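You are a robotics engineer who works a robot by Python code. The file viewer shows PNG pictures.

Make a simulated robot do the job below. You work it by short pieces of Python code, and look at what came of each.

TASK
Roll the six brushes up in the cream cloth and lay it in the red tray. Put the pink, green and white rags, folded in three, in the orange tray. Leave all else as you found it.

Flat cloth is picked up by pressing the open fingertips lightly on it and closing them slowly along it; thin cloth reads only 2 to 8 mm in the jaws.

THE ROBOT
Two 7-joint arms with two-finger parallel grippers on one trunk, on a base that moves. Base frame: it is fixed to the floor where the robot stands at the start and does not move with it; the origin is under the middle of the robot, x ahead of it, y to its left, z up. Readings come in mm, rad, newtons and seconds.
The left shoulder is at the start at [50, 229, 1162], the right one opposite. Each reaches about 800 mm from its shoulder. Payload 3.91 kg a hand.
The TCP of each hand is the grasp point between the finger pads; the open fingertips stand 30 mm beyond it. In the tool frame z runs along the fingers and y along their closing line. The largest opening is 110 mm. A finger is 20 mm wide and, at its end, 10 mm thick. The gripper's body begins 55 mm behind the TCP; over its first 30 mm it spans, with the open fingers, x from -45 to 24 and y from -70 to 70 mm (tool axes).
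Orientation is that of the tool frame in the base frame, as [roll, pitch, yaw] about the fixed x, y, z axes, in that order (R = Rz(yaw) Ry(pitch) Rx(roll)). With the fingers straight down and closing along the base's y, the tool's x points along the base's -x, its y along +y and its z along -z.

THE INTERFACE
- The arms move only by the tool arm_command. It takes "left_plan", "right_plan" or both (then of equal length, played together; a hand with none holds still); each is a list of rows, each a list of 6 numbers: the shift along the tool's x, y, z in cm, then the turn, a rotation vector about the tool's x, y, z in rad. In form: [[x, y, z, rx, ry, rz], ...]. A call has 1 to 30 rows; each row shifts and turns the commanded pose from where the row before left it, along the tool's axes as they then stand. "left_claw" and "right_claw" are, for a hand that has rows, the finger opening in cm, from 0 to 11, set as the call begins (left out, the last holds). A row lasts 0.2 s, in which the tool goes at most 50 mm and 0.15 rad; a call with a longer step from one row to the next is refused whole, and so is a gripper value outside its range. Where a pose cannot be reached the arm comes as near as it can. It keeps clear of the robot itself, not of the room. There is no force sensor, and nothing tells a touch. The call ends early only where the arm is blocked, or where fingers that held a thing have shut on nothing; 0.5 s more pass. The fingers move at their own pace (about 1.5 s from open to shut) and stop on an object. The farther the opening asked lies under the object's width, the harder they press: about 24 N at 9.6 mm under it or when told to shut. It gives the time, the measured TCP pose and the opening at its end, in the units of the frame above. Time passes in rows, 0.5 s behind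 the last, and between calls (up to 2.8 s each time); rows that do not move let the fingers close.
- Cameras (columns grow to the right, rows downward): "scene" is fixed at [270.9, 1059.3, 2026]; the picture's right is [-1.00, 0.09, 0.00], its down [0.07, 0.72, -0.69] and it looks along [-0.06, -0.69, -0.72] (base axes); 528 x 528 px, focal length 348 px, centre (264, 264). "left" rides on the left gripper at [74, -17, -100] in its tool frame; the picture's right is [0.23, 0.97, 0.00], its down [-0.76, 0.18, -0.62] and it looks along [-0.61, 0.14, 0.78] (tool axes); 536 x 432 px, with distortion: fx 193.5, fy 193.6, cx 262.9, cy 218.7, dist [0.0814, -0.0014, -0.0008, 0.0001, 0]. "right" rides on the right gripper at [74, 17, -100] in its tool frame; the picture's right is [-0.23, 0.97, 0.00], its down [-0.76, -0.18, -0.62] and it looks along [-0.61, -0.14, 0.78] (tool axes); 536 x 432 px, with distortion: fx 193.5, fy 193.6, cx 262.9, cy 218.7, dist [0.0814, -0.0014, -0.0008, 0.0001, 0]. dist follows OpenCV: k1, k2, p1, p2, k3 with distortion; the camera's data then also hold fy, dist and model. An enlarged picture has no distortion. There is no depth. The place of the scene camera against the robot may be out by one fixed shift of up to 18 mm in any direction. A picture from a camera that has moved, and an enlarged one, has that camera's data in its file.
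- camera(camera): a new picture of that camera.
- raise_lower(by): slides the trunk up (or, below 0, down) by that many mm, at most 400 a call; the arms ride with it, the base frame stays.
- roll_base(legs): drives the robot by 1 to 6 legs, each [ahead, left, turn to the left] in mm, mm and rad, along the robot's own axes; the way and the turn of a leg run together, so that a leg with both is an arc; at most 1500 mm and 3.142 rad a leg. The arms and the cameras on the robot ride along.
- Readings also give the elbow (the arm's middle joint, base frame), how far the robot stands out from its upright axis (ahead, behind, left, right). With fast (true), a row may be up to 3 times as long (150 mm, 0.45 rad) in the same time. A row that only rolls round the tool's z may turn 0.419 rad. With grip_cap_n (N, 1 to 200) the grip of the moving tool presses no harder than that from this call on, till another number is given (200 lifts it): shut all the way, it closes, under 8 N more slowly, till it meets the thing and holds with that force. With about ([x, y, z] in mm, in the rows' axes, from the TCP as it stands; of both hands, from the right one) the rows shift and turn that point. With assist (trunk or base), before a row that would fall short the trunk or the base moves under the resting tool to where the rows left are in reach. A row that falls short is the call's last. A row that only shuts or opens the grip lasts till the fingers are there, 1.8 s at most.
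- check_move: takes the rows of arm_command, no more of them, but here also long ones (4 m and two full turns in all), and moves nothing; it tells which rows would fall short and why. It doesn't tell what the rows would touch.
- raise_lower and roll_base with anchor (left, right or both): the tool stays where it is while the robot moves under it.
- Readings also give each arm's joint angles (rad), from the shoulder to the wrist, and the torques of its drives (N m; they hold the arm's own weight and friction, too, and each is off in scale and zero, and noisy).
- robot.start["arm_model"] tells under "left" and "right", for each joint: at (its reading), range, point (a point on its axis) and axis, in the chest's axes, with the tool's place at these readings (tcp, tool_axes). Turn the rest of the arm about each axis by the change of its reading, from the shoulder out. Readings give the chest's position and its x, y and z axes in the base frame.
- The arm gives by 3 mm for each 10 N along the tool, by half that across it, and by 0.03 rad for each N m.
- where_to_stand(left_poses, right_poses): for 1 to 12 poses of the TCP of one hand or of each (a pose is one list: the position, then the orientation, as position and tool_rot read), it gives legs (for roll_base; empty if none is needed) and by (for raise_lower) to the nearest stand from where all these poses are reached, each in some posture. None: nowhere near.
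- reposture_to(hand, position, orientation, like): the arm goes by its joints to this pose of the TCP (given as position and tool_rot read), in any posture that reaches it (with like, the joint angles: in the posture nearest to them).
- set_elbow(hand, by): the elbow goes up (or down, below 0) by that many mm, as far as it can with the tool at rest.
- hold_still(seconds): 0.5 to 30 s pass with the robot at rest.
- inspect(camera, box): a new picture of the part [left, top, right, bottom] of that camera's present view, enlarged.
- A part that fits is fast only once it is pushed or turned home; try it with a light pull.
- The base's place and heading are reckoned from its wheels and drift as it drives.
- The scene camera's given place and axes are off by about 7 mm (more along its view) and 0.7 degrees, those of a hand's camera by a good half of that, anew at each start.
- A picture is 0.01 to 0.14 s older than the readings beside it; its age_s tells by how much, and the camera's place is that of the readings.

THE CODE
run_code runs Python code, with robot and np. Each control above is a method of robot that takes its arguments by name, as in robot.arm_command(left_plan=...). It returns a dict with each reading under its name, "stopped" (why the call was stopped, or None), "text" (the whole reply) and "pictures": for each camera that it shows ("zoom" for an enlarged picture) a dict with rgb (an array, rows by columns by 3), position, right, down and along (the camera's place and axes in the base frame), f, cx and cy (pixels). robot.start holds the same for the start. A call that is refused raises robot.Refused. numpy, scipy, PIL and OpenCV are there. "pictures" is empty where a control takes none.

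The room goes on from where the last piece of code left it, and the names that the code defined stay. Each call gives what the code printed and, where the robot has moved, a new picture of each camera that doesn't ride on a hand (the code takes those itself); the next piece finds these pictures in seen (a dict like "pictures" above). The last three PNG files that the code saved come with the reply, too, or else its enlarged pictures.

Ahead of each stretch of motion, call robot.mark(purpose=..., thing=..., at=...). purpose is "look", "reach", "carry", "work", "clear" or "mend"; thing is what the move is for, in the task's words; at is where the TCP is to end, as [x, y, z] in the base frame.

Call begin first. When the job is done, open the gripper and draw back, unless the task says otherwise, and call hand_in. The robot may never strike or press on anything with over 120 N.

Request:
begin()

```text
The code runs in /workdir/runs/start0.
clock: 0.0
left_position: [445.9, 396.2, 1335.3]
left_tool_rot: [3.141, -0.008, -3.141]
left_gripper_width: 110.2
left_joint angles: [-0.464, 2.524, 0.674, 0.925, 2.29, -2.011, 0.065]
left_joint torques: [9.24, 7.01, 3.47, -3.35, 0.01, -0.2, -0.06]
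left_elbow: [180.1, 397.9, 1388.2]
right_position: [287.4, -32.3, 1358.8]
right_tool_rot: [3.138, -0.003, -3.141]
right_gripper_width: 110.2
right_joint angles: [2.801, 0.241, -1.883, 1.389, -0.408, 1.848, -2.019]
right_joint torques: [8.28, 1.73, 1.57, -6.7, -0.08, -0.08, 0.08]
right_elbow: [158.1, -285.1, 1448.0]
trunk travel left (down, up): [-382.0, 121.0]
robot x, y, heading: [0.7, 0.2, -0.001]
stands out: [490.0, 300.0, 470.0, 350.0]
chest position: [0.0, -0.1, 1162.1]
chest axes: [[1.0, 0.0, 0.0], [0.0, 1.0, 0.0], [0.0, 0.0, 1.0]]
at 0 s; pictures: scene
```

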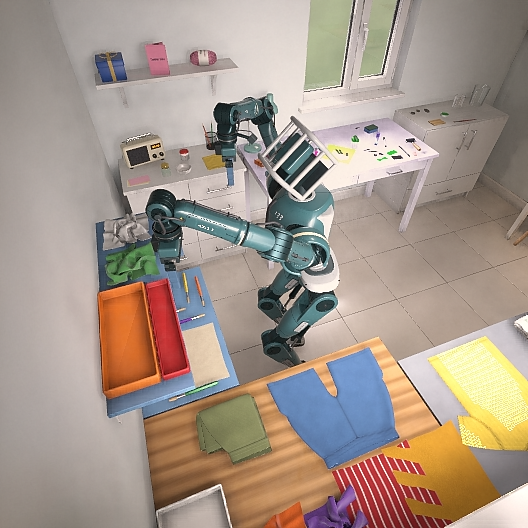

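```python
import pprint
print(robot.start.keys())
pprint.pprint({k:v for k,v in robot.start.items() if k not in('pictures',)})
r=robot.inspect(camera="scene",box=[80,190,260,430])
from PIL import Image
def sv(p,n): Image.fromarray(p['rgb']).save(n)
sv(r['pictures']['zoom'],'a.png')
print({k:v for k,v in r['pictures']['zoom'].items() if k!='rgb'}, r['pictures']['zoom']['rgb'].shape)
for c in ('left','right'):
    r=robot.camera(camera=c); sv(r['pictures'][c],c+'.png')
    print({k:v for k,v in r['pictures'][c].items() if k!='rgb'})
```

```text
dict_keys(['stopped', 'text', 'clock', 'left_position', 'left_tool_rot', 'left_gripper_width', 'left_joint angles', 'left_joint torques', 'left_elbow', 'right_position', 'right_tool_rot', 'right_gripper_width', 'right_joint angles', 'right_joint torques', 'right_elbow', 'trunk travel left (down, up)', 'robot x, y, heading', 'stands out', 'chest position', 'chest axes', 'pictures', 'arm_model'])
{'arm_model': {'left': {'at': [-0.46408,
                               2.52462,
                               0.67387,
                               0.92485,
                               2.29074,
                               -2.01132,
                               0.06388],
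                        'axis': [[0.0, -1.0, 0.0],
                                 [0.8943, 0.0, -0.4475],
                                 [-0.365, -0.5786, -0.7293],
                                 [0.3557, 0.6373, -0.6836],
                                 [-0.9067, 0.0581, -0.4177],
                                 [-0.0642, -0.9979, 0.0007],
                                 [0.0096, 0.0001, 1.0]],
                        'point': [[50.0, 164.6, 0.0],
                                  [50.0, 229.0, 0.0],
                                  [83.9, 282.8, 67.8],
                                  [180.4, 398.2, 225.6],
                                  [262.9, 408.0, 277.6],
                                  [447.9, 396.1, 362.8],
                                  [447.3, 396.1, 307.8]],
                        'range': [[-1.15192, 2.96706],
                                  [-0.40143, 2.56563],
                                  [-2.56563, 2.56563],
                                  [0.03491, 2.51327],
                                  [-2.86234, 2.86234],
                                  [-2.00713, 2.00713],
                                  [-3.00197, 3.00197]],
                        'slides': [False,
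                                   False,
                                   False,
                                   False,
                                   False,
                                   False,
                                   False],
                        'tcp': [446.0, 396.1, 172.8],
                        'tool_axes': [[-1.0, 0.0003, 0.0096],
                                      [0.0003, 1.0, -0.0001],
                                      [-0.0096, -0.0001, -1.0]]},
               'right': {'at': [2.80195,
                                0.24155,
                                -1.88321,
                                1.38911,
                                -0.40806,
                                1.84813,
                                -2.01987],
                         'axis': [[0.0, -1.0, 0.0],
                                  [0.9429, 0.0, -0.3332],
                                  [0.3235, -0.2393, 0.9155],
                                  [-0.8727, 0.2984, 0.3864],
                                  [0.4181, 0.8655, 0.2759],
                                  [-0.9011, 0.4336, 0.0054],
                                  [-0.0039, 0.0043, -1.0]],
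                         'point': [[50.0, -164.6, 0.0],
                                   [50.0, -229.0, 0.0],
                                   [80.1, -251.3, 85.1],
                                   [157.6, -284.7, 286.0],
                                   [202.8, -209.7, 330.1],
                                   [288.1, -33.1, 386.4],
                                   [287.9, -32.9, 331.4]],
                         'range': [[-1.15192, 2.96706],
                                   [-0.40143, 2.56563],
                                   [-2.56563, 2.56563],
                                   [0.03491, 2.51327],
                                   [-2.86234, 2.86234],
                                   [-2.00713, 2.00713],
                                   [-3.00197, 3.00197]],
                         'slides': [False,
                                    False,
                                    False,
                                    False,
                                    False,
                                    False,
                                    False],
                         'tcp': [287.3, -32.3, 196.4],
                         'tool_axes': [[-1.0, -0.0006, 0.0039],
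                                       [-0.0006, 1.0, 0.0043],
                                       [-0.0039, 0.0043, -1.0]]}},
 'chest axes': [[1.0, 0.0, 0.0], [0.0, 1.0, 0.0], [0.0, 0.0, 1.0]],
 'chest position': [0.0, -0.1, 1162.1],
 'clock': 0.0,
 'left_elbow': [180.1, 397.9, 1388.2],
 'left_gripper_width': 110.2,
 'left_joint angles': [-0.464, 2.524, 0.674, 0.925, 2.29, -2.011, 0.065],
 'left_joint torques': [9.24, 7.01, 3.47, -3.35, 0.01, -0.2, -0.06],
 'left_position': [445.9, 396.2, 1335.3],
 'left_tool_rot': [3.141, -0.008, -3.141],
 'right_elbow': [158.1, -285.1, 1448.0],
 'right_gripper_width': 110.2,
 'right_joint angles': [2.801, 0.241, -1.883, 1.389, -0.408, 1.848, -2.019],
 'right_joint torques': [8.28, 1.73, 1.57, -6.7, -0.08, -0.08, 0.08],
 'right_position': [287.4, -32.3, 1358.8],
 'right_tool_rot': [3.138, -0.003, -3.141],
 'robot x, y, heading': [0.7, 0.2, -0.001],
 'stands out': [490.0, 300.0, 470.0, 350.0],
 'stopped': None,
 'text': 'clock: 0.0\n'
         'left_position: [445.9, 396.2, 1335.3]\n'
         'left_tool_rot: [3.141, -0.008, -3.141]\n'
         'left_gripper_width: 110.2\n'
         'left_joint angles: [-0.464, 2.524, 0.674, 0.925, 2.29, -2.011, '
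         '0.065]\n'
         'left_joint torques: [9.24, 7.01, 3.47, -3.35, 0.01, -0.2, -0.06]\n'
         'left_elbow: [180.1, 397.9, 1388.2]\n'
         'right_position: [287.4, -32.3, 1358.8]\n'
         'right_tool_rot: [3.138, -0.003, -3.141]\n'
         'right_gripper_width: 110.2\n'
         'right_joint angles: [2.801, 0.241, -1.883, 1.389, -0.408, 1.848, '
         '-2.019]\n'
         'right_joint torques: [8.28, 1.73, 1.57, -6.7, -0.08, -0.08, 0.08]\n'
         'right_elbow: [158.1, -285.1, 1448.0]\n'
         'trunk travel left (down, up): [-382.0, 121.0]\n'
         'robot x, y, heading: [0.7, 0.2, -0.001]\n'
         'stands out: [490.0, 300.0, 470.0, 350.0]\n'
         'chest position: [0.0, -0.1, 1162.1]\n'
         'chest axes: [[1.0, 0.0, 0.0], [0.0, 1.0, 0.0], [0.0, 0.0, 1.0]]',
 'trunk travel left (down, up)': [-382.0, 121.0]}
{'position': array([ 270.9, 1059.3, 2026. ]), 'right': array([-0.9957,  0.0925,  0.    ]), 'down': array([ 0.0669,  0.721 , -0.6897]), 'along': array([-0.0638, -0.6868, -0.7241]), 'f': 765.5, 'cx': 470.8, 'cy': 162.8, 'age_s': 0.066} (528, 528, 3)
{'position': array([ 373.9,  379.8, 1437.2]), 'right': array([-2.255e-01,  9.742e-01,  5.000e-04]), 'down': array([0.7672, 0.1773, 0.6165]), 'along': array([ 0.6005,  0.1393, -0.7873]), 'f': 193.5, 'cx': 262.9, 'cy': 218.7, 'fy': 193.6, 'dist': array([ 0.0814, -0.0014, -0.0008,  0.0001,  0.    ]), 'model': 'radial', 'age_s': 0.045}
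{'position': array([ 213.6,  -16. , 1459.8]), 'right': array([0.228 , 0.9737, 0.0021]), 'down': array([ 0.7631, -0.1801,  0.6206]), 'along': array([ 0.6047, -0.1399, -0.784 ]), 'f': 193.5, 'cx': 262.9, 'cy': 218.7, 'fy': 193.6, 'dist': array([ 0.0814, -0.0014, -0.0008,  0.0001,  0.    ]), 'model': 'radial', 'age_s': 0.02}
at 0 s; pictures: a.png, left.png, right.png
```

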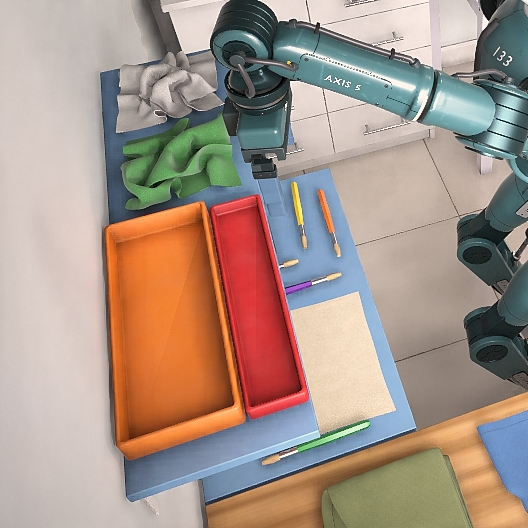

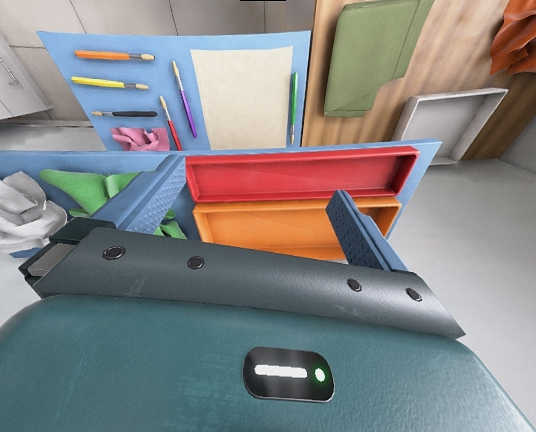

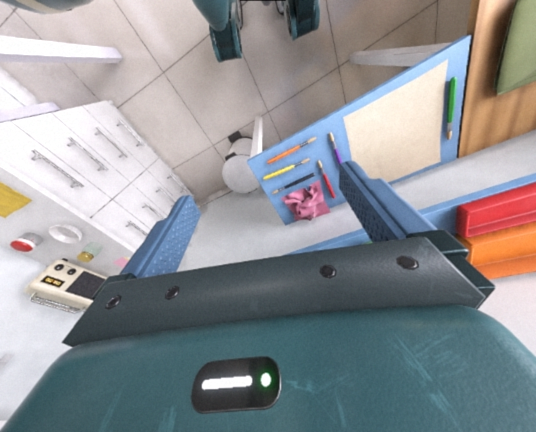

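```python
Z={}
def zoom(cam,box,name):
    r=robot.inspect(camera=cam,box=box); p=r['pictures']['zoom']; Z[name]=p; sv(p,name+'.png'); print(name,p['rgb'].shape,{k:v for k,v in p.items() if k!='rgb'}); return p
zoom('left',[20,10,330,190],'L0')
zoom('right',[230,20,490,240],'R0')
zoom('left',[0,110,460,290],'L1')
```

```text
L0 (434, 536, 3) {'position': array([ 373.9,  379.8, 1437.2]), 'right': array([-2.255e-01,  9.742e-01,  5.000e-04]), 'down': array([0.7672, 0.1773, 0.6165]), 'along': array([ 0.6005,  0.1393, -0.7873]), 'f': 362.3, 'cx': 411.7, 'cy': 375.6, 'age_s': 0.045}
R0 (434, 536, 3) {'position': array([ 213.6,  -16. , 1459.8]), 'right': array([0.228 , 0.9737, 0.0021]), 'down': array([ 0.7631, -0.1801,  0.6206]), 'along': array([ 0.6047, -0.1399, -0.784 ]), 'f': 408.2, 'cx': 83.3, 'cy': 389.0, 'age_s': 0.02}
L1 (434, 536, 3) {'position': array([ 373.9,  379.8, 1437.2]), 'right': array([-2.255e-01,  9.742e-01,  5.000e-04]), 'down': array([0.7672, 0.1773, 0.6165]), 'along': array([ 0.6005,  0.1393, -0.7873]), 'f': 247.6, 'cx': 300.9, 'cy': 239.4, 'age_s': 0.045}
at 0 s; pictures: L0.png, R0.png, L1.png
```

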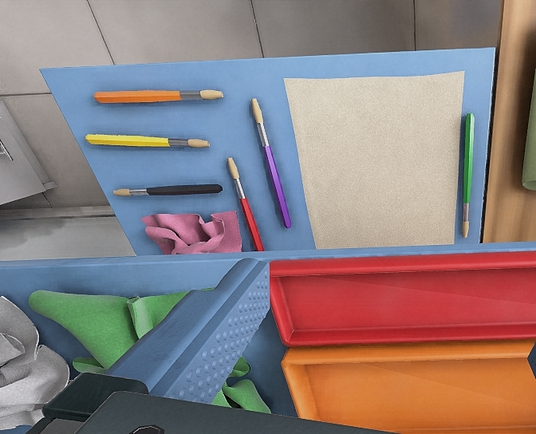

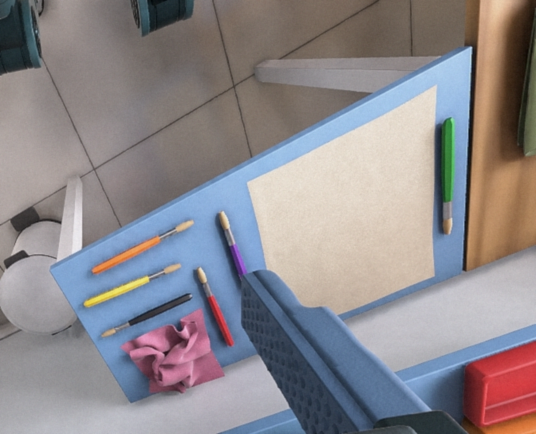

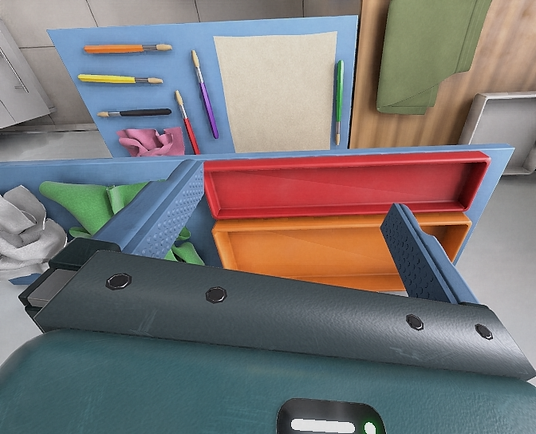

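```python
import cv2
def ray(p,u,v):
    if 'dist' in p and p.get('dist') is not None:
        K=np.array([[p['f'],0,p['cx']],[0,p['fy'],p['cy']],[0,0,1.]])
        x,y=cv2.undistortPoints(np.array([[[u,v]]],float),K,np.array(p['dist'])).ravel()
    else:
        x=(u-p['cx'])/p['f']; y=(v-p['cy'])/p['f']
    d=np.array(p['along'])+x*np.array(p['right'])+y*np.array(p['down'])
    return np.array(p['position'],float),d/np.linalg.norm(d)
def tri(*obs):
    A=np.zeros((3,3));b=np.zeros(3);rs=[]
    for p,u,v in obs:
        o,d=ray(p,u,v);M=np.eye(3)-np.outer(d,d);A+=M;b+=M@o;rs.append((o,M))
    X=np.linalg.solve(A,b)
    return X.round(1),[round(float(np.linalg.norm(M@(X-o))),1) for o,M in rs]
def onz(p,u,v,z):
    o,d=ray(p,u,v);return (o+d*(z-o[2])/d[2]).round(1)
def proj(p,X):
    X=np.atleast_2d(np.array(X,float))-p['position']
    c=np.stack([X@p['right'],X@p['down'],X@p['along']],1)
    if p.get('dist') is not None:
        K=np.array([[p['f'],0,p['cx']],[0,p['fy'],p['cy']],[0,0,1.]])
        return cv2.projectPoints(c,np.zeros(3),np.zeros(3),K,np.array(p['dist']))[0].reshape(-1,2)
    return np.stack([c[:,0]/c[:,2]*p['f']+p['cx'],c[:,1]/c[:,2]*p['f']+p['cy']],1)
S=zoom('scene',[80,190,260,430],'S0')
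L0,R0,L1=Z['L0'],Z['R0'],Z['L1']
print('table NR',tri((L0,40,69),(R0,51,264)), tri((L0,40,69),(R0,51,264),(S,329,169)))
print('table NL',tri((L0,496,47),(R0,471,47)), tri((L0,496,47),(R0,471,47),(S,415,428)))
print('cloth NR',tri((L0,284,78),(R0,248,183)), tri((L0,284,78),(R0,248,183),(S,359,292)))
print('cloth NL',tri((L0,465,71),(R0,437,86)), tri((L0,465,71),(R0,437,86),(S,396,411)))
print('shelf NL',tri((L1,515,147),(S,319,441)))
print('red NL',tri((L1,489,154),(S,308,398)))
print('red NR',tri((L1,204,162),(S,260,195)))
zoom('scene',[90,265,200,410],'S1')
zoom('scene',[90,200,190,300],'S2')
```

```text
S0 (528, 528, 3) {'position': array([ 270.9, 1059.3, 2026. ]), 'right': array([-0.9957,  0.0925,  0.    ]), 'down': array([ 0.0669,  0.721 , -0.6897]), 'along': array([-0.0638, -0.6868, -0.7241]), 'f': 765.5, 'cx': 470.8, 'cy': 162.8, 'age_s': 0.066}
table NR (array([ 464.4, -130.8,  773.6]), [2.2, 2.2]) (array([ 468.8, -131.4,  776. ]), [2.8, 7.2, 9.9])
table NL (array([305.3, 478.9, 774.5]), [4.5, 4.5]) (array([307.8, 480.5, 771.6]), [6.9, 2.6, 4.8])
cloth NR (array([403.4, 199.6, 777.3]), [4.4, 4.4]) (array([405.3, 199.6, 776.8]), [6.2, 2.8, 3.7])
cloth NL (array([338.9, 445.4, 778.2]), [4.5, 4.5]) (array([340.7, 447.6, 773.5]), [6.3, 3.3, 3.3])
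shelf NL (array([ 412.5,  653.7, 1133.5]), [3.0, 3.0])
red NL (array([ 423.6,  609.5, 1157.3]), [3.6, 3.6])
red NR (array([ 502. ,  297.8, 1178.4]), [9.0, 9.0])
S1 (528, 528, 3) {'position': array([ 270.9, 1059.3, 2026. ]), 'right': array([-0.9957,  0.0925,  0.    ]), 'down': array([ 0.0669,  0.721 , -0.6897]), 'along': array([-0.0638, -0.6868, -0.7241]), 'f': 1267.0, 'cx': 697.3, 'cy': -3.6, 'age_s': 0.066}
S2 (528, 528, 3) {'position': array([ 270.9, 1059.3, 2026. ]), 'right': array([-0.9957,  0.0925,  0.    ]), 'down': array([ 0.0669,  0.721 , -0.6897]), 'along': array([-0.0638, -0.6868, -0.7241]), 'f': 1837.2, 'cx': 918.7, 'cy': 337.9, 'age_s': 0.066}
at 0 s; pictures: S0.png, S1.png, S2.png
```

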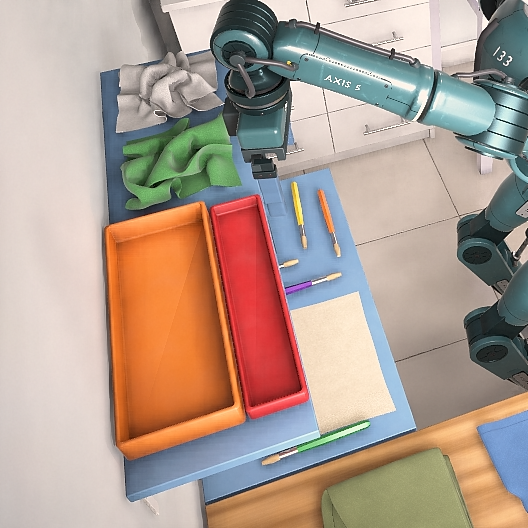

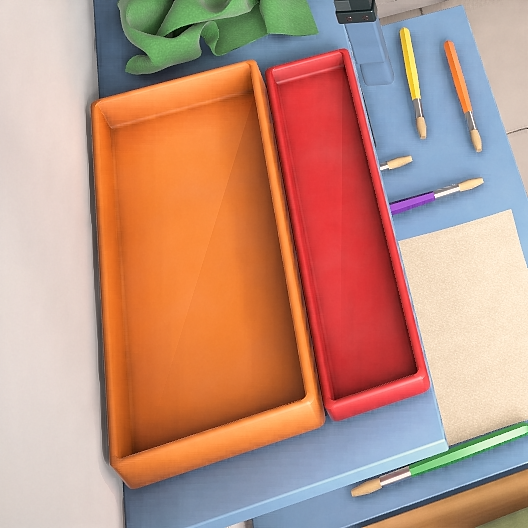

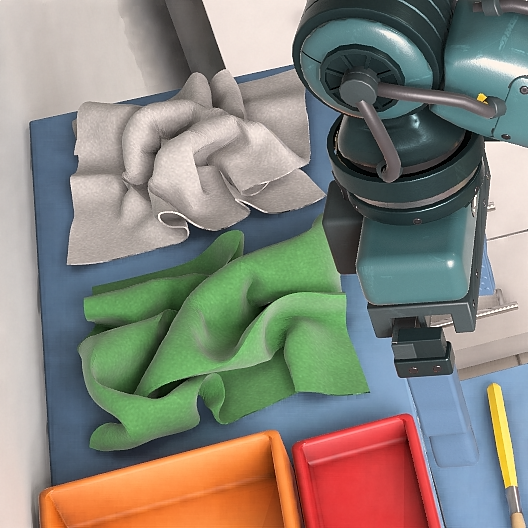

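```python
def multi(cam,boxes):
    out=[]
    for b in boxes:
        out.append(robot.inspect(camera=cam,box=[int(x) for x in b])['pictures']['zoom'])
    return out
def grid(cam,box,nx,ny,ov=8):
    l,t,r,b=box;w=(r-l)/nx;h=(b-t)/ny
    W,H=(528,528) if cam=='scene' else (536,432)
    return multi(cam,[[max(0,l+i*w-ov),max(0,t+j*h-ov),min(W,l+(i+1)*w+ov),min(H,t+(j+1)*h+ov)] for i in range(nx) for j in range(ny)])
TH=np.radians(14.7); O=np.array([466.,-131.])
U=np.array([np.cos(TH),np.sin(TH),0]);V=np.array([-np.sin(TH),np.cos(TH),0])
def T2B(u,v,z): return np.array([O[0],O[1],0])+u*U+v*V+np.array([0,0,z])
def B2T(X): 
    d=np.array(X,float)-np.array([O[0],O[1],0]); return np.array([d@U,d@V,d[2]]).round(1)
def rect(ps,z,ur,vr,s=1.5,name=None,step=50,gridon=True):
    if isinstance(ps,dict): ps=[ps]
    # image: up = +u, left = +v
    H=int((ur[1]-ur[0])*s);W=int((vr[1]-vr[0])*s)
    uu=ur[1]-(np.arange(H)+.5)/s; vv=vr[1]-(np.arange(W)+.5)/s
    VV,UU=np.meshgrid(vv,uu)
    X=np.array([O[0],O[1],z])+UU[...,None]*U+VV[...,None]*V
    out=np.zeros((H,W,3),np.uint8);best=np.full((H,W),-1.)
    for p in ps:
        Xc=X-p['position'];a=Xc@p['along'];x=Xc@p['right']/a;y=Xc@p['down']/a
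        if p.get('dist') is not None:
            k1,k2,p1,p2,k3=p['dist'];r2=x*x+y*y;f=1+k1*r2+k2*r2*r2
            x,y=x*f+2*p1*x*y+p2*(r2+2*x*x),y*f+p1*(r2+2*y*y)+2*p2*x*y
        mx=(x*p['f']+p['cx']).astype(np.float32);my=(y*p.get('fy',p['f'])+p['cy']).astype(np.float32)
        h,w=p['rgb'].shape[:2]
        m=np.minimum(np.minimum(mx,w-1-mx),np.minimum(my,h-1-my));m[a<=0]=-1
        im=cv2.remap(p['rgb'],mx,my,cv2.INTER_CUBIC)
        k=(m>best)&(m>=0);out[k]=im[k];best[k]=m[k]
    raw=out.copy()
    if gridon:
        ov=out.copy()
        for u in range(int(np.ceil(ur[0]/step))*step,int(ur[1]),step):
            y=int((ur[1]-u)*s);cv2.line(ov,(0,y),(W,y),(0,0,0),1)
        for v in range(int(np.ceil(vr[0]/step))*step,int(vr[1]),step):
            x=int((vr[1]-v)*s);cv2.line(ov,(x,0),(x,H),(0,0,0),1)
        out=cv2.addWeighted(out,0.75,ov,0.25,0)
        for u in range(int(np.ceil(ur[0]/step))*step,int(ur[1]),step):
            y=int((ur[1]-u)*s);cv2.putText(out,str(u),(2,y-2),0,0.4,(255,255,0),1)
        for v in range(int(np.ceil(vr[0]/step))*step,int(vr[1]),step):
            x=int((vr[1]-v)*s);cv2.putText(out,str(v),(x+2,12),0,0.4,(255,255,0),1)
    if name: Image.fromarray(out).save(name+'.png')
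    return raw
GL=grid('left',[20,15,330,170],3,2)
GR=grid('right',[240,25,480,235],3,3)
GS=grid('scene',[90,200,250,430],2,3)
rect(GL,775,(-30,400),(-30,680),1.5,'rl');rect(GR,775,(-30,400),(-30,680),1.5,'rr');rect(GS,1135,(100,480),(-30,820),1.3,'rs');
```

```text
at 0 s; pictures: rl.png, rr.png, rs.png
```

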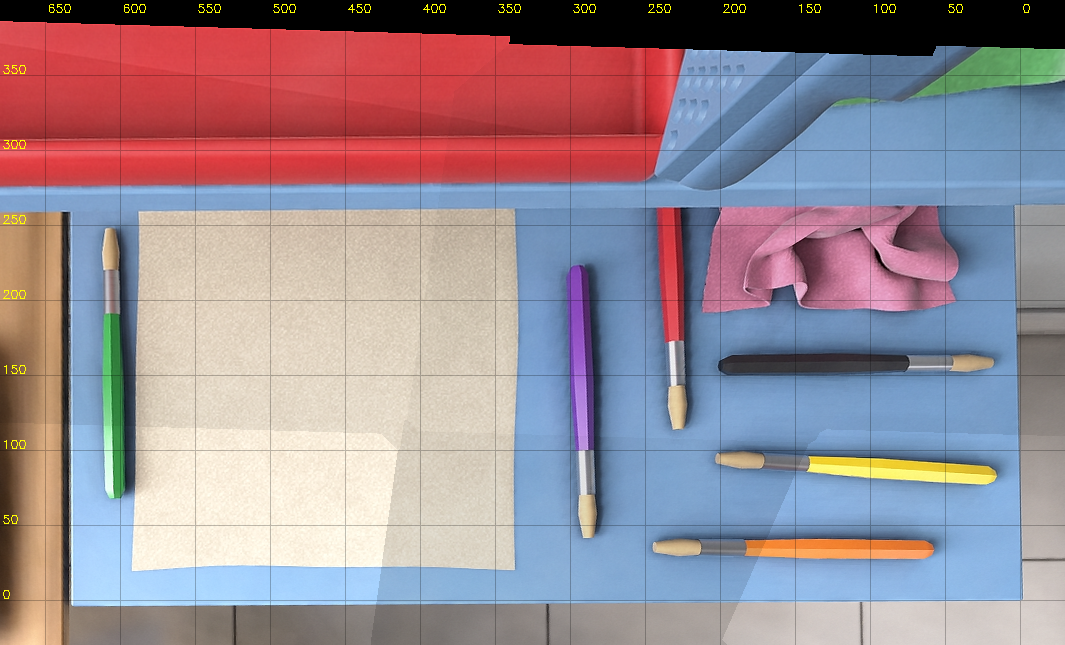

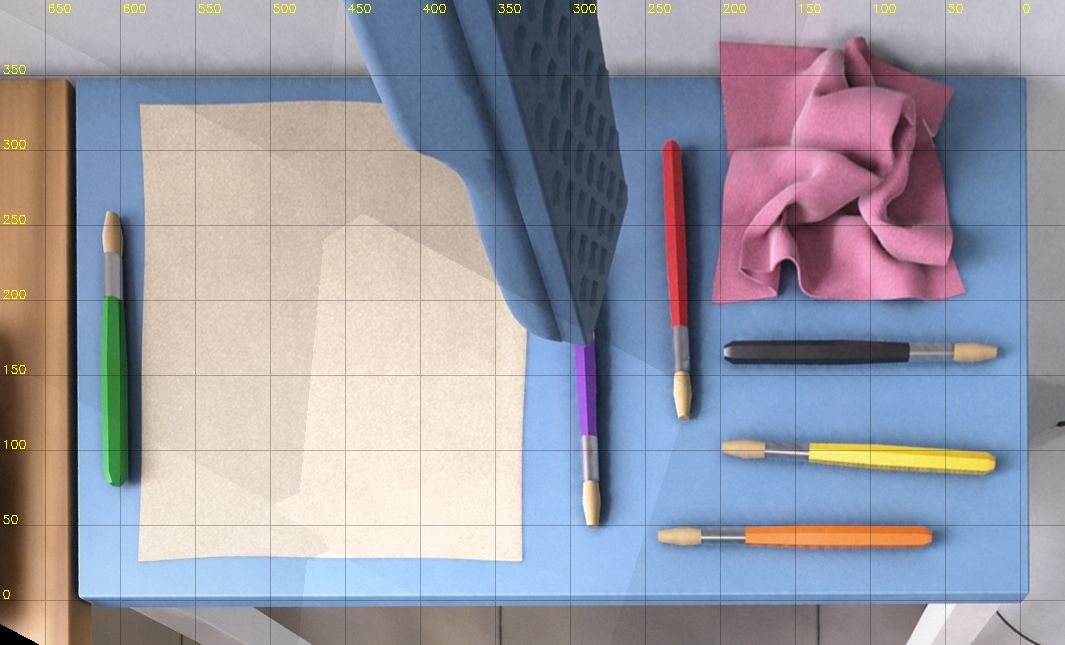

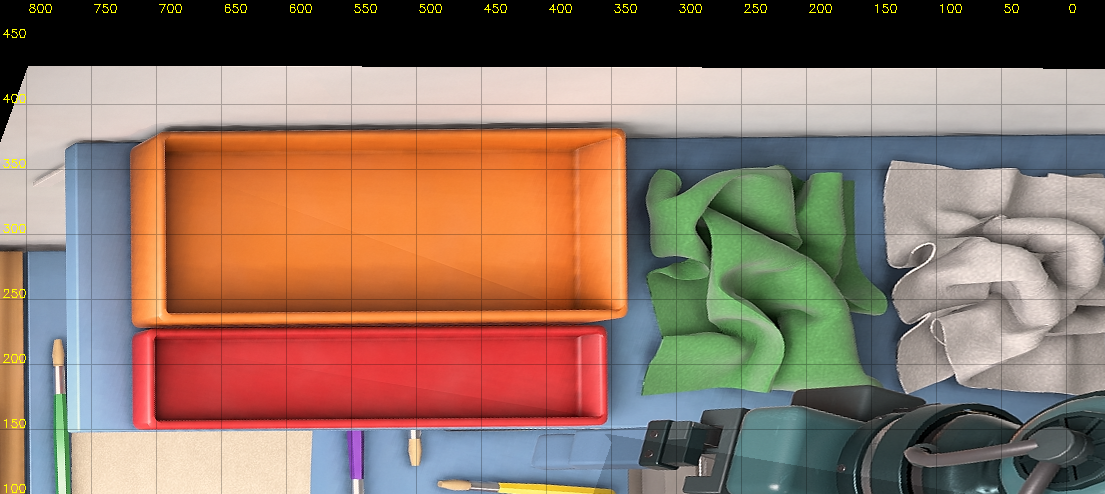

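```python
zoom('scene',[200,150,420,400],'S3')
zoom('scene',[130,80,310,280],'S4')
rect([robot.start['pictures']['scene']],775,(-1100,450),(-700,1300),0.5,'room',step=100);
```

```text
S3 (528, 528, 3) {'position': array([ 270.9, 1059.3, 2026. ]), 'right': array([-0.9957,  0.0925,  0.    ]), 'down': array([ 0.0669,  0.721 , -0.6897]), 'along': array([-0.0638, -0.6868, -0.7241]), 'f': 734.9, 'cx': 166.8, 'cy': 240.8, 'age_s': 0.066}
S4 (528, 528, 3) {'position': array([ 270.9, 1059.3, 2026. ]), 'right': array([-0.9957,  0.0925,  0.    ]), 'down': array([ 0.0669,  0.721 , -0.6897]), 'along': array([-0.0638, -0.6868, -0.7241]), 'f': 918.6, 'cx': 380.2, 'cy': 485.8, 'age_s': 0.066}
at 0 s; pictures: S3.png, S4.png, room.png
```

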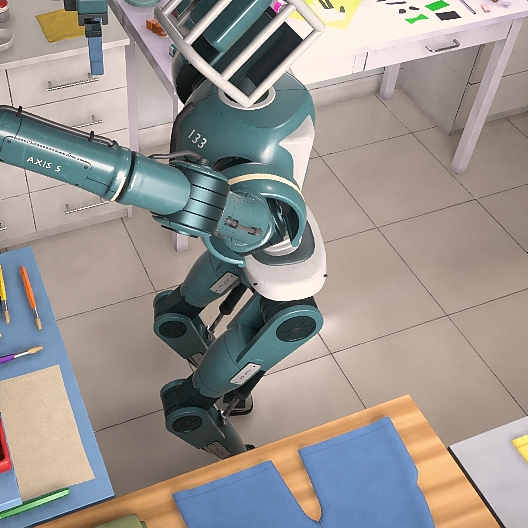

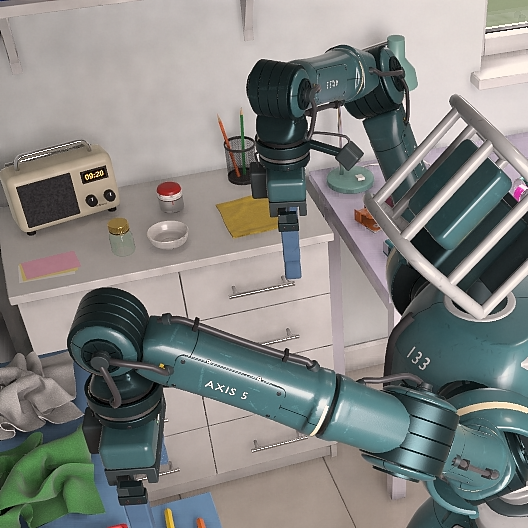

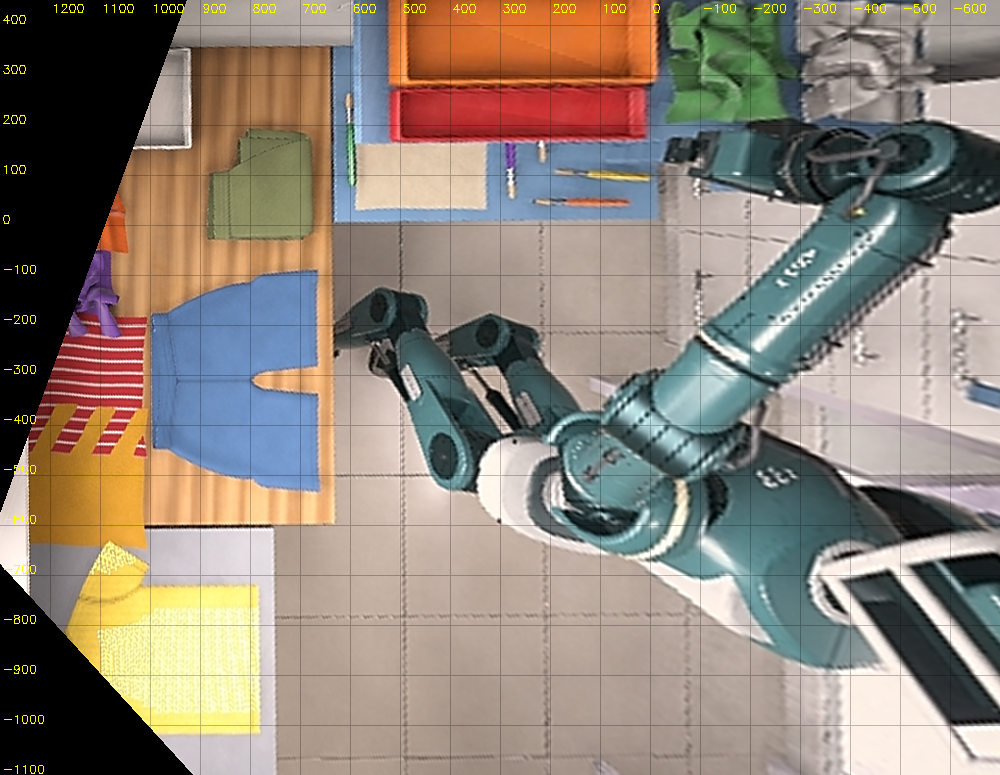

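```python
zoom('right',[150,0,470,200],'R2')
zoom('right',[380,130,536,310],'R3')
zoom('left',[330,110,470,270],'L3')
```

```text
R2 (434, 536, 3) {'position': array([ 213.6,  -16. , 1459.8]), 'right': array([0.228 , 0.9737, 0.0021]), 'down': array([ 0.7631, -0.1801,  0.6206]), 'along': array([ 0.6047, -0.1399, -0.784 ]), 'f': 343.8, 'cx': 195.2, 'cy': 356.4, 'age_s': 0.02}
R3 (434, 536, 3) {'position': array([ 213.6,  -16. , 1459.8]), 'right': array([0.228 , 0.9737, 0.0021]), 'down': array([ 0.7631, -0.1801,  0.6206]), 'along': array([ 0.6047, -0.1399, -0.784 ]), 'f': 486.8, 'cx': -87.7, 'cy': 213.5, 'age_s': 0.02}
L3 (434, 536, 3) {'position': array([ 373.9,  379.8, 1437.2]), 'right': array([-2.255e-01,  9.742e-01,  5.000e-04]), 'down': array([0.7672, 0.1773, 0.6165]), 'along': array([ 0.6005,  0.1393, -0.7873]), 'f': 539.7, 'cx': -89.9, 'cy': 292.9, 'age_s': 0.045}
at 0 s; pictures: R2.png, R3.png, L3.png
```

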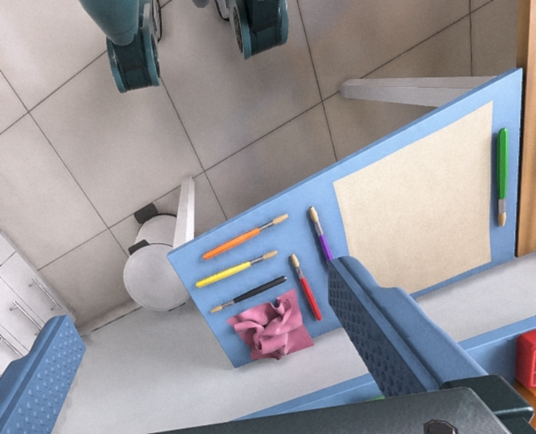

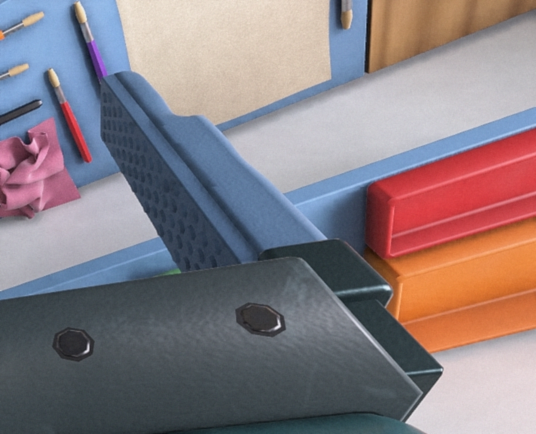

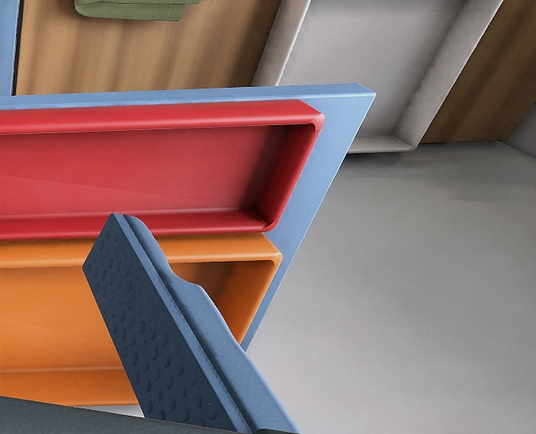

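```python
S1,S2,S3,R2,R3,L3=[Z[k] for k in ('S1','S2','S3','R2','R3','L3')]
def tt(n,*o):
    X,e=tri(*o);print(n,X,'T',B2T(X),e);return X
tt('left knee',(R2,265,30),(S3,186,410));tt('right knee',(R2,135,68),(S3,177,312))
print('leg L foot',B2T(onz(R2,345,88,0)),'leg R foot',B2T(onz(R2,188,180,0)))
tt('shelf top NL',(L3,375,94),(S1,444,438));tt('shelf bot NL',(L3,360,84),(S1,448,452))
tt('red rim NL',(L3,324,116),(S1,427,376));tt('red base NL',(L3,300,100),(S1,427,392))
tt('red rim FL',(L3,272,231),(S1,331,405))
tt('orange rim NL',(L3,282,254),(S1,320,398))
tt('red rim NR',(R3,386,202),(S1,348,50));tt('red rim FR',(R3,385,257),(S1,268,70))
tt('orange rim NR',(R3,396,280),(S1,254,62))
from scipy.spatial.transform import Rotation as Rot
from scipy.optimize import least_squares
AM=robot.start['arm_model']
def fk(h,q):
    m=AM[h];R=np.eye(3);t=np.zeros(3);pts=[];axs=[]
    for i in range(7):
        a=np.array(m['axis'][i]);a=a/np.linalg.norm(a);p=np.array(m['point'][i])
        pts.append(R@p+t);axs.append(R@a)
        K=np.array([[0,-a[2],a[1]],[a[2],0,-a[0]],[-a[1],a[0],0]]);d=q[i]-m['at'][i]
        Ri=np.eye(3)+np.sin(d)*K+(1-np.cos(d))*K@K
        t=R@(p-Ri@p)+t;R=R@Ri
    return R@np.array(m['tcp'])+t,R@np.array(m['tool_axes']).T,np.array(pts),np.array(axs)
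for h in('left','right'):
    p,R,pts,ax=fk(h,np.zeros(7));print(h,p.round(),'\n',R.round(2),'\n',np.c_[pts.round(),ax.round(2)])
```

```text
left knee [150.5 148.6 475.1] T [-234.2  350.5  475.1] [10.3, 10.3]
right knee [ 145.5 -133.4  493.9] T [-310.6   79.   493.9] [12.3, 12.3]
leg L foot [ 29.9 617.    0. ] leg R foot [29.1 18.3  0. ]
shelf top NL [ 412.7  644.3 1144.1] T [ 145.2  763.4 1144.1] [3.1, 3.1]
shelf bot NL [ 412.1  647.2 1127.1] T [ 145.3  766.4 1127.1] [3.2, 3.2]
red rim NL [ 424.3  606.7 1166.7] T [ 146.9  724.1 1166.7] [2.2, 2.2]
red base NL [ 425.8  607.5 1143.8] T [ 148.5  724.5 1143.8] [4.2, 4.2]
red rim FL [ 490.8  623.5 1167. ] T [ 215.4  723.5 1167. ] [2.9, 2.9]
orange rim NL [ 495.9  625.  1182.1] T [ 220.8  723.7 1182.1] [2.2, 2.2]
red rim NR [ 513.   282.9 1166.9] T [ 150.5  388.4 1166.9] [1.6, 1.6]
red rim FR [ 579.   302.7 1167.5] T [ 219.4  390.8 1167.5] [3.8, 3.8]
orange rim NR [ 588.8  304.1 1182.5] T [ 229.2  389.7 1182.5] [2.0, 2.0]
left [  50.  229. -800.] 
 [[-1. -0.  0.]
 [-0.  1.  0.]
 [-0.  0. -1.]] 
 [[  50.  165.    0.    0.   -1.    0.]
 [  50.  229.    0.    1.    0.    0.]
 [  50.  229.  -93.   -0.    0.    1.]
 [  70.  229. -310.   -0.   -1.    0.]
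 [  50.  229. -406.   -0.    0.    1.]
 [  50.  229. -610.   -0.   -1.   -0.]
 [  50.  229. -665.   -0.   -0.    1.]]
right [  50. -229. -800.] 
 [[-1. -0. -0.]
 [-0.  1. -0.]
 [ 0. -0. -1.]] 
 [[  50. -165.    0.    0.   -1.    0.]
 [  50. -229.    0.   -1.    0.    0.]
 [  50. -229.  -93.   -0.   -0.   -1.]
 [  70. -229. -310.   -0.   -1.    0.]
 [  50. -229. -406.   -0.   -0.   -1.]
 [  50. -229. -610.    0.   -1.    0.]
 [  50. -229. -665.   -0.   -0.   -1.]]
at 0 s; pictures: none, as the robot has not moved
```

```python
def Rz(a): return Rot.from_euler('z',a,degrees=True).as_matrix()
def Ry(a): return Rot.from_euler('y',a,degrees=True).as_matrix()
def Rx(a): return Rot.from_euler('x',a,degrees=True).as_matrix()
RD=np.diag([-1.,1,-1])
def RT(psi=0,pitch=0,lean=0,az=0):
    # table-frame tool orientation. pitch>0: fingers point forward(+u); lean>0: fingers point to +v; az: turn of the whole about vertical
    return Rz(az)@Ry(-pitch)@Rx(lean)@Rz(psi)@RD
def ik_all(h,p,R,n=48):
    # p,R in chest frame; analytic over swivel. returns list of (swivel,q,elbow,margin)
    s=1 if h=='left' else -1
    Sh=np.array([50,229.*s,0]);W=p-R[:,2]*190;d=W-Sh;D=np.linalg.norm(d)
    a=np.hypot(310,20);b=np.hypot(300,20)
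    if D>=a+b-0.5: return []
    inner=np.arccos(np.clip((a*a+b*b-D*D)/(2*a*b),-1,1))
    q4=np.pi-inner+np.arctan2(20,310)+np.arctan2(20,300)
    q4=np.pi-inner-(np.arctan2(20,310)+np.arctan2(20,300))*SG
    e0=np.array([20,0,-310.]);R4=Rot.from_rotvec([0,-q4,0]).as_matrix();w0=e0+R4@np.array([-20,0,-300.])
    def fr(w,e):
        x=w/np.linalg.norm(w);y=e-x*(e@x);y/=np.linalg.norm(y);return np.stack([x,y,np.cross(x,y)],1)
    F0=fr(w0,e0);x=d/D;dn=np.array([0,0,-1.]);dn=dn-x*(dn@x);dn/=np.linalg.norm(dn);out=np.cross(x,dn)*s
    lo,hi=np.array(AM[h]['range']).T;res=[]
    for sw in np.linspace(-60,175,n):
        y=dn*np.cos(np.radians(sw))+out*np.sin(np.radians(sw))
        Ru=np.stack([x,y,np.cross(x,y)],1)@F0.T
        e=Rot.from_matrix(Ru).as_euler('YXZ')
        Rw=(Ru@R4).T@R@RD.T
        w=Rot.from_matrix(Rw).as_euler('ZYZ')
        best=None
        for e_ in (e,np.array([e[0]+np.pi,np.pi-e[1],e[2]+np.pi])):
            for w_ in (w,np.array([w[0]+np.pi,-w[1],w[2]+np.pi])):
                q=np.array([-e_[0],e_[1]*s,e_[2]*s,q4,w_[0]*s,-w_[1],w_[2]*s]);q=(q+np.pi)%(2*np.pi)-np.pi
                m=np.minimum(q-lo,hi-q).min()
                if m>0: res.append((sw,q,Sh+Ru@e0,m))
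    return res
import warnings;warnings.filterwarnings('ignore')
for SG in (1,-1):
  for h in('left','right'):
    r=ik_all(h,np.array([450,100.,-300]),RT(0,20))
    print(SG,h,len(r),[np.round(fk(h,x[1])[0]) for x in r[:2]],np.abs(fk(h,r[0][1])[1]-RT(0,20)).max(),r[len(r)//2][0],r[len(r)//2][2].round())
```

```text
1 left 58 [array([ 502.,   80., -319.]), array([ 502.,   80., -319.])] 0.00017815113678996681 75.0 [ 307.  350. -125.]
1 right 48 [array([ 481.,  130., -311.]), array([ 481.,  130., -311.])] 9.450207051934622e-05 85.0 [ 341. -156.  -81.]
-1 left 56 [array([ 450.,  100., -300.]), array([ 450.,  100., -300.])] 0.00018827242495597098 75.0 [ 289.  385. -122.]
-1 right 54 [array([ 450.,  100., -300.]), array([ 450.,  100., -300.])] 0.00010300008819362156 85.0 [ 349. -195.  -78.]
at 0 s; pictures: none, as the robot has not moved
```

```python
SG=-1
ZT=775.
BOX={'shelf':([145,-120,1122],[372,768,1145]),'red':([146,388,1144],[220,726,1168]),'orange':([221,388,1144],[370,726,1183]),
     'table':([0,0,ZT-30],[347,634,ZT]),'wood':([-600,636,ZT-30],[350,1300,ZT+15]),'wall':([370,-2000,0],[500,2000,3000])}
def sdbox(P,b):
    lo,hi=np.array(b[0]),np.array(b[1]);d=np.maximum(lo-P,P-hi)
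    return np.linalg.norm(np.maximum(d,0),axis=-1)+np.minimum(d.max(-1),0)
def body_pts(Sh,E,p,R):
    W=p-R[:,2]*190;P=[];r=[]
    for t in np.linspace(0,1,6): P.append(Sh+(E-Sh)*t);r.append(60)
    for t in np.linspace(0,1,9): P.append(E+(W-E)*t);r.append(52)
    P.append(W);r.append(58)
    for z in(-160,-130): P.append(p+R[:,2]*z);r.append(50)
    for x in(-45,24):
        for y in(-70,-35,0,35,70):
            for z in(-55,-85): P.append(p+R@[x,y,z]);r.append(0)
    P.append(p+R@[74,0,-100]);r.append(30)
    return np.array(P),np.array(r)
def clear(Sh,E,p,R):
    P,r=body_pts(Sh,E,p,R);c={k:(sdbox(P,b)-r).min() for k,b in BOX.items()};k=min(c,key=c.get);return c[k],k
def opts(h,stand,p,R):
    u0,v0,hd,zc=stand;C=np.array([u0,v0,zc]);Rc=Rz(hd);s=1 if h=='left' else -1
    o=[]
    for sw,q,E,m in ik_all(h,Rc.T@(np.array(p,float)-C),Rc.T@R):
        c,k=clear(C+Rc@[50,229*s,0],C+Rc@E,np.array(p,float),R);o.append((sw,q,C+Rc@E,m,c,k))
    return o
def summ(h,stand,p,R):
    o=[x for x in opts(h,stand,p,R) if x[3]>0.05]
    if not o: return 'NONE'
    g=[x for x in o if x[4]>10]
    if not g: b=max(o,key=lambda x:x[4]);return 'HIT %s %.0f'%(b[5],b[4])
    return 'sw %d..%d'%(min(x[0] for x in g),max(x[0] for x in g))
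for stand in [(-330,400,0,1100),(-330,400,0,1162),(-280,400,0,1100),(-280,400,0,1162),(-280,400,0,1030)]:
    print(stand)
    for u in (30,150,320):
        for pit in (-40,-20,0,25,50):
            print('  u',u,'pit',pit,'L',summ('left',stand,[u,545,ZT+30],RT(-90,pit)),'| R',summ('right',stand,[u,385,ZT+30],RT(90,pit)))
```

```text
(-330, 400, 0, 1100)
  u 30 pit -40 L sw 75..135 | R sw 65..140
  u 30 pit -20 L sw 65..135 | R sw 55..145
  u 30 pit 0 L sw 55..135 | R sw 50..150
  u 30 pit 25 L sw -20..130 | R sw -20..155
  u 30 pit 50 L sw -30..120 | R sw -35..145
  u 150 pit -40 L sw 85..140 | R sw 85..140
  u 150 pit -20 L sw 60..130 | R sw 50..145
  u 150 pit 0 L sw 45..135 | R sw 35..145
  u 150 pit 25 L sw -20..135 | R sw -10..145
  u 150 pit 50 L sw -20..130 | R sw -15..140
  u 320 pit -40 L NONE | R NONE
  u 320 pit -20 L NONE | R NONE
  u 320 pit 0 L NONE | R NONE
  u 320 pit 25 L HIT wall 10 | R HIT wall 10
  u 320 pit 50 L sw -20..135 | R sw -5..140
(-330, 400, 0, 1162)
  u 30 pit -40 L sw 65..135 | R sw 55..140
  u 30 pit -20 L sw 55..135 | R sw 45..140
  u 30 pit 0 L sw 40..130 | R sw 35..140
  u 30 pit 25 L sw -25..125 | R sw -25..140
  u 30 pit 50 L sw -35..115 | R sw -40..130
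  u 150 pit -40 L sw 70..140 | R NONE
  u 150 pit -20 L sw 45..120 | R sw 25..130
  u 150 pit 0 L sw -20..135 | R sw -10..135
  u 150 pit 25 L sw -20..130 | R sw -15..140
  u 150 pit 50 L sw -25..130 | R sw -20..135
  u 320 pit -40 L NONE | R NONE
  u 320 pit -20 L NONE | R NONE
  u 320 pit 0 L NONE | R NONE
  u 320 pit 25 L HIT wall 10 | R HIT wall 10
  u 320 pit 50 L sw -25..135 | R sw -10..135
(-280, 400, 0, 1100)
  u 30 pit -40 L sw 70..135 | R sw 60..110
  u 30 pit -20 L sw 60..135 | R sw 55..150
  u 30 pit 0 L sw 55..130 | R sw 55..155
  u 30 pit 25 L NONE | R sw -25..155
  u 30 pit 50 L NONE | R sw -45..130
  u 150 pit -40 L sw 80..120 | R sw 70..125
  u 150 pit -20 L sw 60..110 | R sw 55..110
  u 150 pit 0 L sw 50..125 | R sw 45..105
  u 150 pit 25 L sw -20..130 | R sw -10..150
  u 150 pit 50 L sw -25..125 | R sw -20..145
  u 320 pit -40 L NONE | R NONE
  u 320 pit -20 L NONE | R NONE
  u 320 pit 0 L HIT wall -20 | R HIT wall -20
  u 320 pit 25 L HIT wall 10 | R HIT wall 10
  u 320 pit 50 L sw -20..130 | R sw -10..115
(-280, 400, 0, 1162)
  u 30 pit -40 L sw 65..125 | R sw 50..110
  u 30 pit -20 L sw 55..130 | R sw 45..140
  u 30 pit 0 L sw 40..130 | R sw 35..145
  u 30 pit 25 L sw -30..120 | R sw -30..145
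  u 30 pit 50 L sw -45..105 | R sw -50..125
  u 150 pit -40 L sw 70..110 | R sw 55..125
  u 150 pit -20 L sw 50..105 | R sw 40..100
  u 150 pit 0 L sw 30..115 | R sw 20..100
  u 150 pit 25 L sw -20..130 | R sw -15..140
  u 150 pit 50 L sw -25..125 | R sw -25..110
  u 320 pit -40 L NONE | R NONE
  u 320 pit -20 L NONE | R NONE
  u 320 pit 0 L HIT wall -20 | R NONE
  u 320 pit 25 L HIT wall 10 | R HIT wall 10
  u 320 pit 50 L sw -20..125 | R sw -10..115
(-280, 400, 0, 1030)
  u 30 pit -40 L sw 75..135 | R sw 65..150
  u 30 pit -20 L sw 70..135 | R sw 60..155
  u 30 pit 0 L sw 65..135 | R sw 65..170
  u 30 pit 25 L NONE | R sw 75..165
  u 30 pit 50 L NONE | R sw -35..145
  u 150 pit -40 L sw 90..135 | R sw 80..145
  u 150 pit -20 L sw 70..125 | R sw 65..120
  u 150 pit 0 L sw 60..135 | R sw 60..155
  u 150 pit 25 L sw 60..135 | R sw 50..160
  u 150 pit 50 L sw -20..130 | R sw -15..160
  u 320 pit -40 L NONE | R NONE
  u 320 pit -20 L NONE | R NONE
  u 320 pit 0 L HIT wall -20 | R HIT wall -20
  u 320 pit 25 L HIT wall 10 | R HIT wall 10
  u 320 pit 50 L sw 60..135 | R sw 50..145
at 0 s; pictures: none, as the robot has not moved
```

```python
np.set_printoptions(suppress=True,linewidth=160,precision=2)
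stand=(-310,385,0,1162)
def show(h,p,R,sws=(60,90),st=None):
    print(h,p,summ(h,st or stand,p,R))
    for x in opts(h,st or stand,p,R):
        if any(abs(x[0]-s)<1 for s in sws): print('   sw',round(x[0]),x[1],'E',x[2].round(),'m %.2f c %.0f %s'%(x[3],x[4],x[5]))
show('left',[160,605,805],RT(0,10));show('left',[170,465,805],RT(-90,0));show('left',[140,292,805],RT(0,10));show('left',[310,545,805],RT(-90,45))
show('left',[280,680,1200],RT(-90,40));show('left',[0,600,1100],RT(-90,20))
show('right',[38,150,805],RT(90,0));show('right',[170,465,805],RT(90,0));show('right',[210,231,805],RT(0,10));show('right',[310,385,805],RT(90,45))
show('right',[280,430,1200],RT(90,40));show('right',[0,300,1100],RT(90,20))
zoom('left',[60,38,170,125],'b1');zoom('left',[150,50,215,150],'b2')
```

```text
left [160, 605, 805] sw -25..130
   sw 60 [ 0.65  0.7  -0.87  1.75  0.8  -1.55  0.76] E [-100.  801.  973.] m 0.46 c 65 wood
   sw 60 [ 0.65  0.7  -0.87  1.75 -2.34  1.55 -2.38] E [-100.  801.  973.] m 0.46 c 65 wood
   sw 90 [ 1.17  0.83 -1.58  1.75  1.09 -1.22  1.  ] E [ -55.  830. 1074.] m 0.77 c 65 wood
   sw 90 [ 1.17  0.83 -1.58  1.75 -2.05  1.22 -2.14] E [ -55.  830. 1074.] m 0.77 c 65 wood
left [170, 465, 805] sw -15..115
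   sw 60 [ 0.93  0.34 -1.16  1.44  0.95 -1.63 -0.62] E [-17. 700. 989.] m 0.38 c 69 shelf
   sw 60 [ 0.93  0.34 -1.16  1.44 -2.19  1.63  2.52] E [-17. 700. 989.] m 0.38 c 69 shelf
   sw 90 [ 1.28  0.39 -1.69  1.44  1.33 -1.31 -0.47] E [  22.  713. 1076.] m 0.69 c 47 shelf
   sw 90 [ 1.28  0.39 -1.69  1.44 -1.81  1.31  2.67] E [  22.  713. 1076.] m 0.33 c 47 shelf
left [140, 292, 805] sw 10..140
   sw 60 [ 1.   -0.07 -1.38  1.26  0.79 -1.54  1.27] E [  1. 573. 998.] m 0.33 c 77 shelf
   sw 60 [ 1.   -0.07 -1.38  1.26 -2.35  1.54 -1.88] E [  1. 573. 998.] m 0.33 c 77 shelf
   sw 90 [ 1.3  -0.07 -1.79  1.26  1.19 -1.28  1.44] E [  35.  572. 1075.] m 0.33 c 59 shelf
   sw 90 [ 1.3  -0.07 -1.79  1.26 -1.96  1.28 -1.7 ] E [  35.  572. 1075.] m 0.33 c 59 shelf
left [310, 545, 805] sw -25..135
   sw 60 [ 0.78  0.47 -1.06  1.39  0.27 -0.99 -0.61] E [-52. 739. 968.] m 0.87 c 19 table
   sw 90 [ 1.15  0.54 -1.65  1.39  0.43 -0.87 -0.21] E [  -9.  756. 1048.] m 0.91 c 19 table
   sw 90 [ 1.15  0.54 -1.65  1.39 -2.72  0.87  2.93] E [  -9.  756. 1048.] m 0.07 c 19 table
left [280, 680, 1200] sw -40..130
   sw 60 [ 1.53  0.8  -0.89  1.56  1.08 -1.66 -1.01] E [ -33.  826. 1164.] m 0.35 c 29 red
   sw 60 [ 1.53  0.8  -0.89  1.56 -2.06  1.66  2.14] E [ -33.  826. 1164.] m 0.35 c 29 red
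   sw 90 [ 2.06  0.91 -1.67  1.56  1.44 -1.3  -0.89] E [ -76.  846. 1256.] m 0.71 c 29 red
   sw 90 [ 2.06  0.91 -1.67  1.56 -1.7   1.3   2.25] E [ -76.  846. 1256.] m 0.71 c 29 red
   sw 90 [-1.09  2.23  1.47  1.56  1.44 -1.3  -0.89] E [ -76.  846. 1256.] m 0.07 c 29 red
   sw 90 [-1.09  2.23  1.47  1.56 -1.7   1.3   2.25] E [ -76.  846. 1256.] m 0.07 c 29 red
left [0, 600, 1100] NONE
   sw 90 [ 2.03  1.15 -1.48  2.51  1.75 -1.65 -0.2 ] E [-131.  889. 1227.] m 0.00 c 99 red
   sw 90 [ 2.03  1.15 -1.48  2.51 -1.39  1.65  2.94] E [-131.  889. 1227.] m 0.00 c 99 red
   sw 90 [-1.12  1.99  1.66  2.51  1.75 -1.65 -0.2 ] E [-131.  889. 1227.] m 0.00 c 99 red
   sw 90 [-1.12  1.99  1.66  2.51 -1.39  1.65  2.94] E [-131.  889. 1227.] m 0.00 c 99 red
right [38, 150, 805] sw 40..125
   sw 60 [ 0.36  0.84 -0.71  2.09  0.87 -1.72 -0.72] E [-170.  -65.  964.] m 0.29 c 85 table
   sw 60 [ 0.36  0.84 -0.71  2.09 -2.27  1.72  2.43] E [-170.  -65.  964.] m 0.29 c 85 table
   sw 90 [ 1.04  1.04 -1.55  2.09  1.11 -1.33 -0.47] E [-108. -100. 1074.] m 0.43 c 85 table
   sw 90 [ 1.04  1.04 -1.55  2.09 -2.03  1.33  2.67] E [-108. -100. 1074.] m 0.33 c 85 table
right [170, 465, 805] sw 10..130
   sw 60 [ 1.06 -0.12 -1.31  0.99  0.97 -1.54 -0.51] E [   8.  212. 1016.] m 0.28 c 69 shelf
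   sw 60 [ 1.06 -0.12 -1.31  0.99 -2.17  1.54  2.63] E [   8.  212. 1016.] m 0.28 c 69 shelf
   sw 90 [ 1.3  -0.11 -1.75  0.99  1.42 -1.3  -0.42] E [  34.  210. 1077.] m 0.29 c 44 shelf
   sw 90 [ 1.3  -0.11 -1.75  0.99 -1.72  1.3   2.72] E [  34.  210. 1077.] m 0.28 c 44 shelf
right [210, 231, 805] sw -20..115
   sw 60 [ 0.85  0.49 -1.05  1.49  0.82 -1.51  0.81] E [-41.  24. 985.] m 0.49 c 72 shelf
   sw 60 [ 0.85  0.49 -1.05  1.49 -2.32  1.51 -2.33] E [-41.  24. 985.] m 0.49 c 72 shelf
   sw 90 [ 1.25  0.57 -1.64  1.49  1.16 -1.21  1.01] E [  -3.    5. 1075.] m 0.79 c 53 shelf
   sw 90 [ 1.25  0.57 -1.64  1.49 -1.98  1.21 -2.13] E [  -3.    5. 1075.] m 0.79 c 53 shelf
right [310, 385, 805] sw -5..140
   sw 60 [ 0.94  0.08 -1.29  1.11  0.19 -1.08 -0.38] E [ -6. 150. 983.] m 0.48 c 19 table
   sw 90 [ 1.21  0.09 -1.76  1.11  0.48 -0.98 -0.07] E [  29.  146. 1048.] m 0.50 c 19 table
right [280, 430, 1200] sw 25..165
   sw 60 [ 1.61 -0.09 -0.95  1.16  0.67 -1.79 -0.65] E [  46.  201. 1185.] m 0.21 c 29 red
   sw 60 [ 1.61 -0.09 -0.95  1.16 -2.47  1.79  2.49] E [  46.  201. 1185.] m 0.21 c 29 red
   sw 90 [ 1.87  0.02 -1.38  1.16  1.13 -1.57 -0.47] E [  36.  170. 1256.] m 0.42 c 29 red
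   sw 90 [ 1.87  0.02 -1.38  1.16 -2.01  1.57  2.67] E [  36.  170. 1256.] m 0.33 c 29 red
right [0, 300, 1100] sw 85..155
   sw 90 [ 1.78  0.54 -1.27  2.36  1.65 -1.82  0.24] E [   9.   13. 1225.] m 0.15 c 98 shelf
   sw 90 [ 1.78  0.54 -1.27  2.36 -1.49  1.82 -2.9 ] E [   9.   13. 1225.] m 0.10 c 98 shelf
b1 (434, 536, 3) {'position': array([ 373.9,  379.8, 1437.2]), 'right': array([-0.23,  0.97,  0.  ]), 'down': array([0.77, 0.18, 0.62]), 'along': array([ 0.6 ,  0.14, -0.79]), 'f': 1026.3, 'cx': 990.1, 'cy': 888.4, 'age_s': 0.045}
b2 (434, 536, 3) {'position': array([ 373.9,  379.8, 1437.2]), 'right': array([-0.23,  0.97,  0.  ]), 'down': array([0.77, 0.18, 0.62]), 'along': array([ 0.6 ,  0.14, -0.79]), 'f': 905.5, 'cx': 628.8, 'cy': 743.8, 'age_s': 0.045}
at 0 s; pictures: b1.png, b2.png
```

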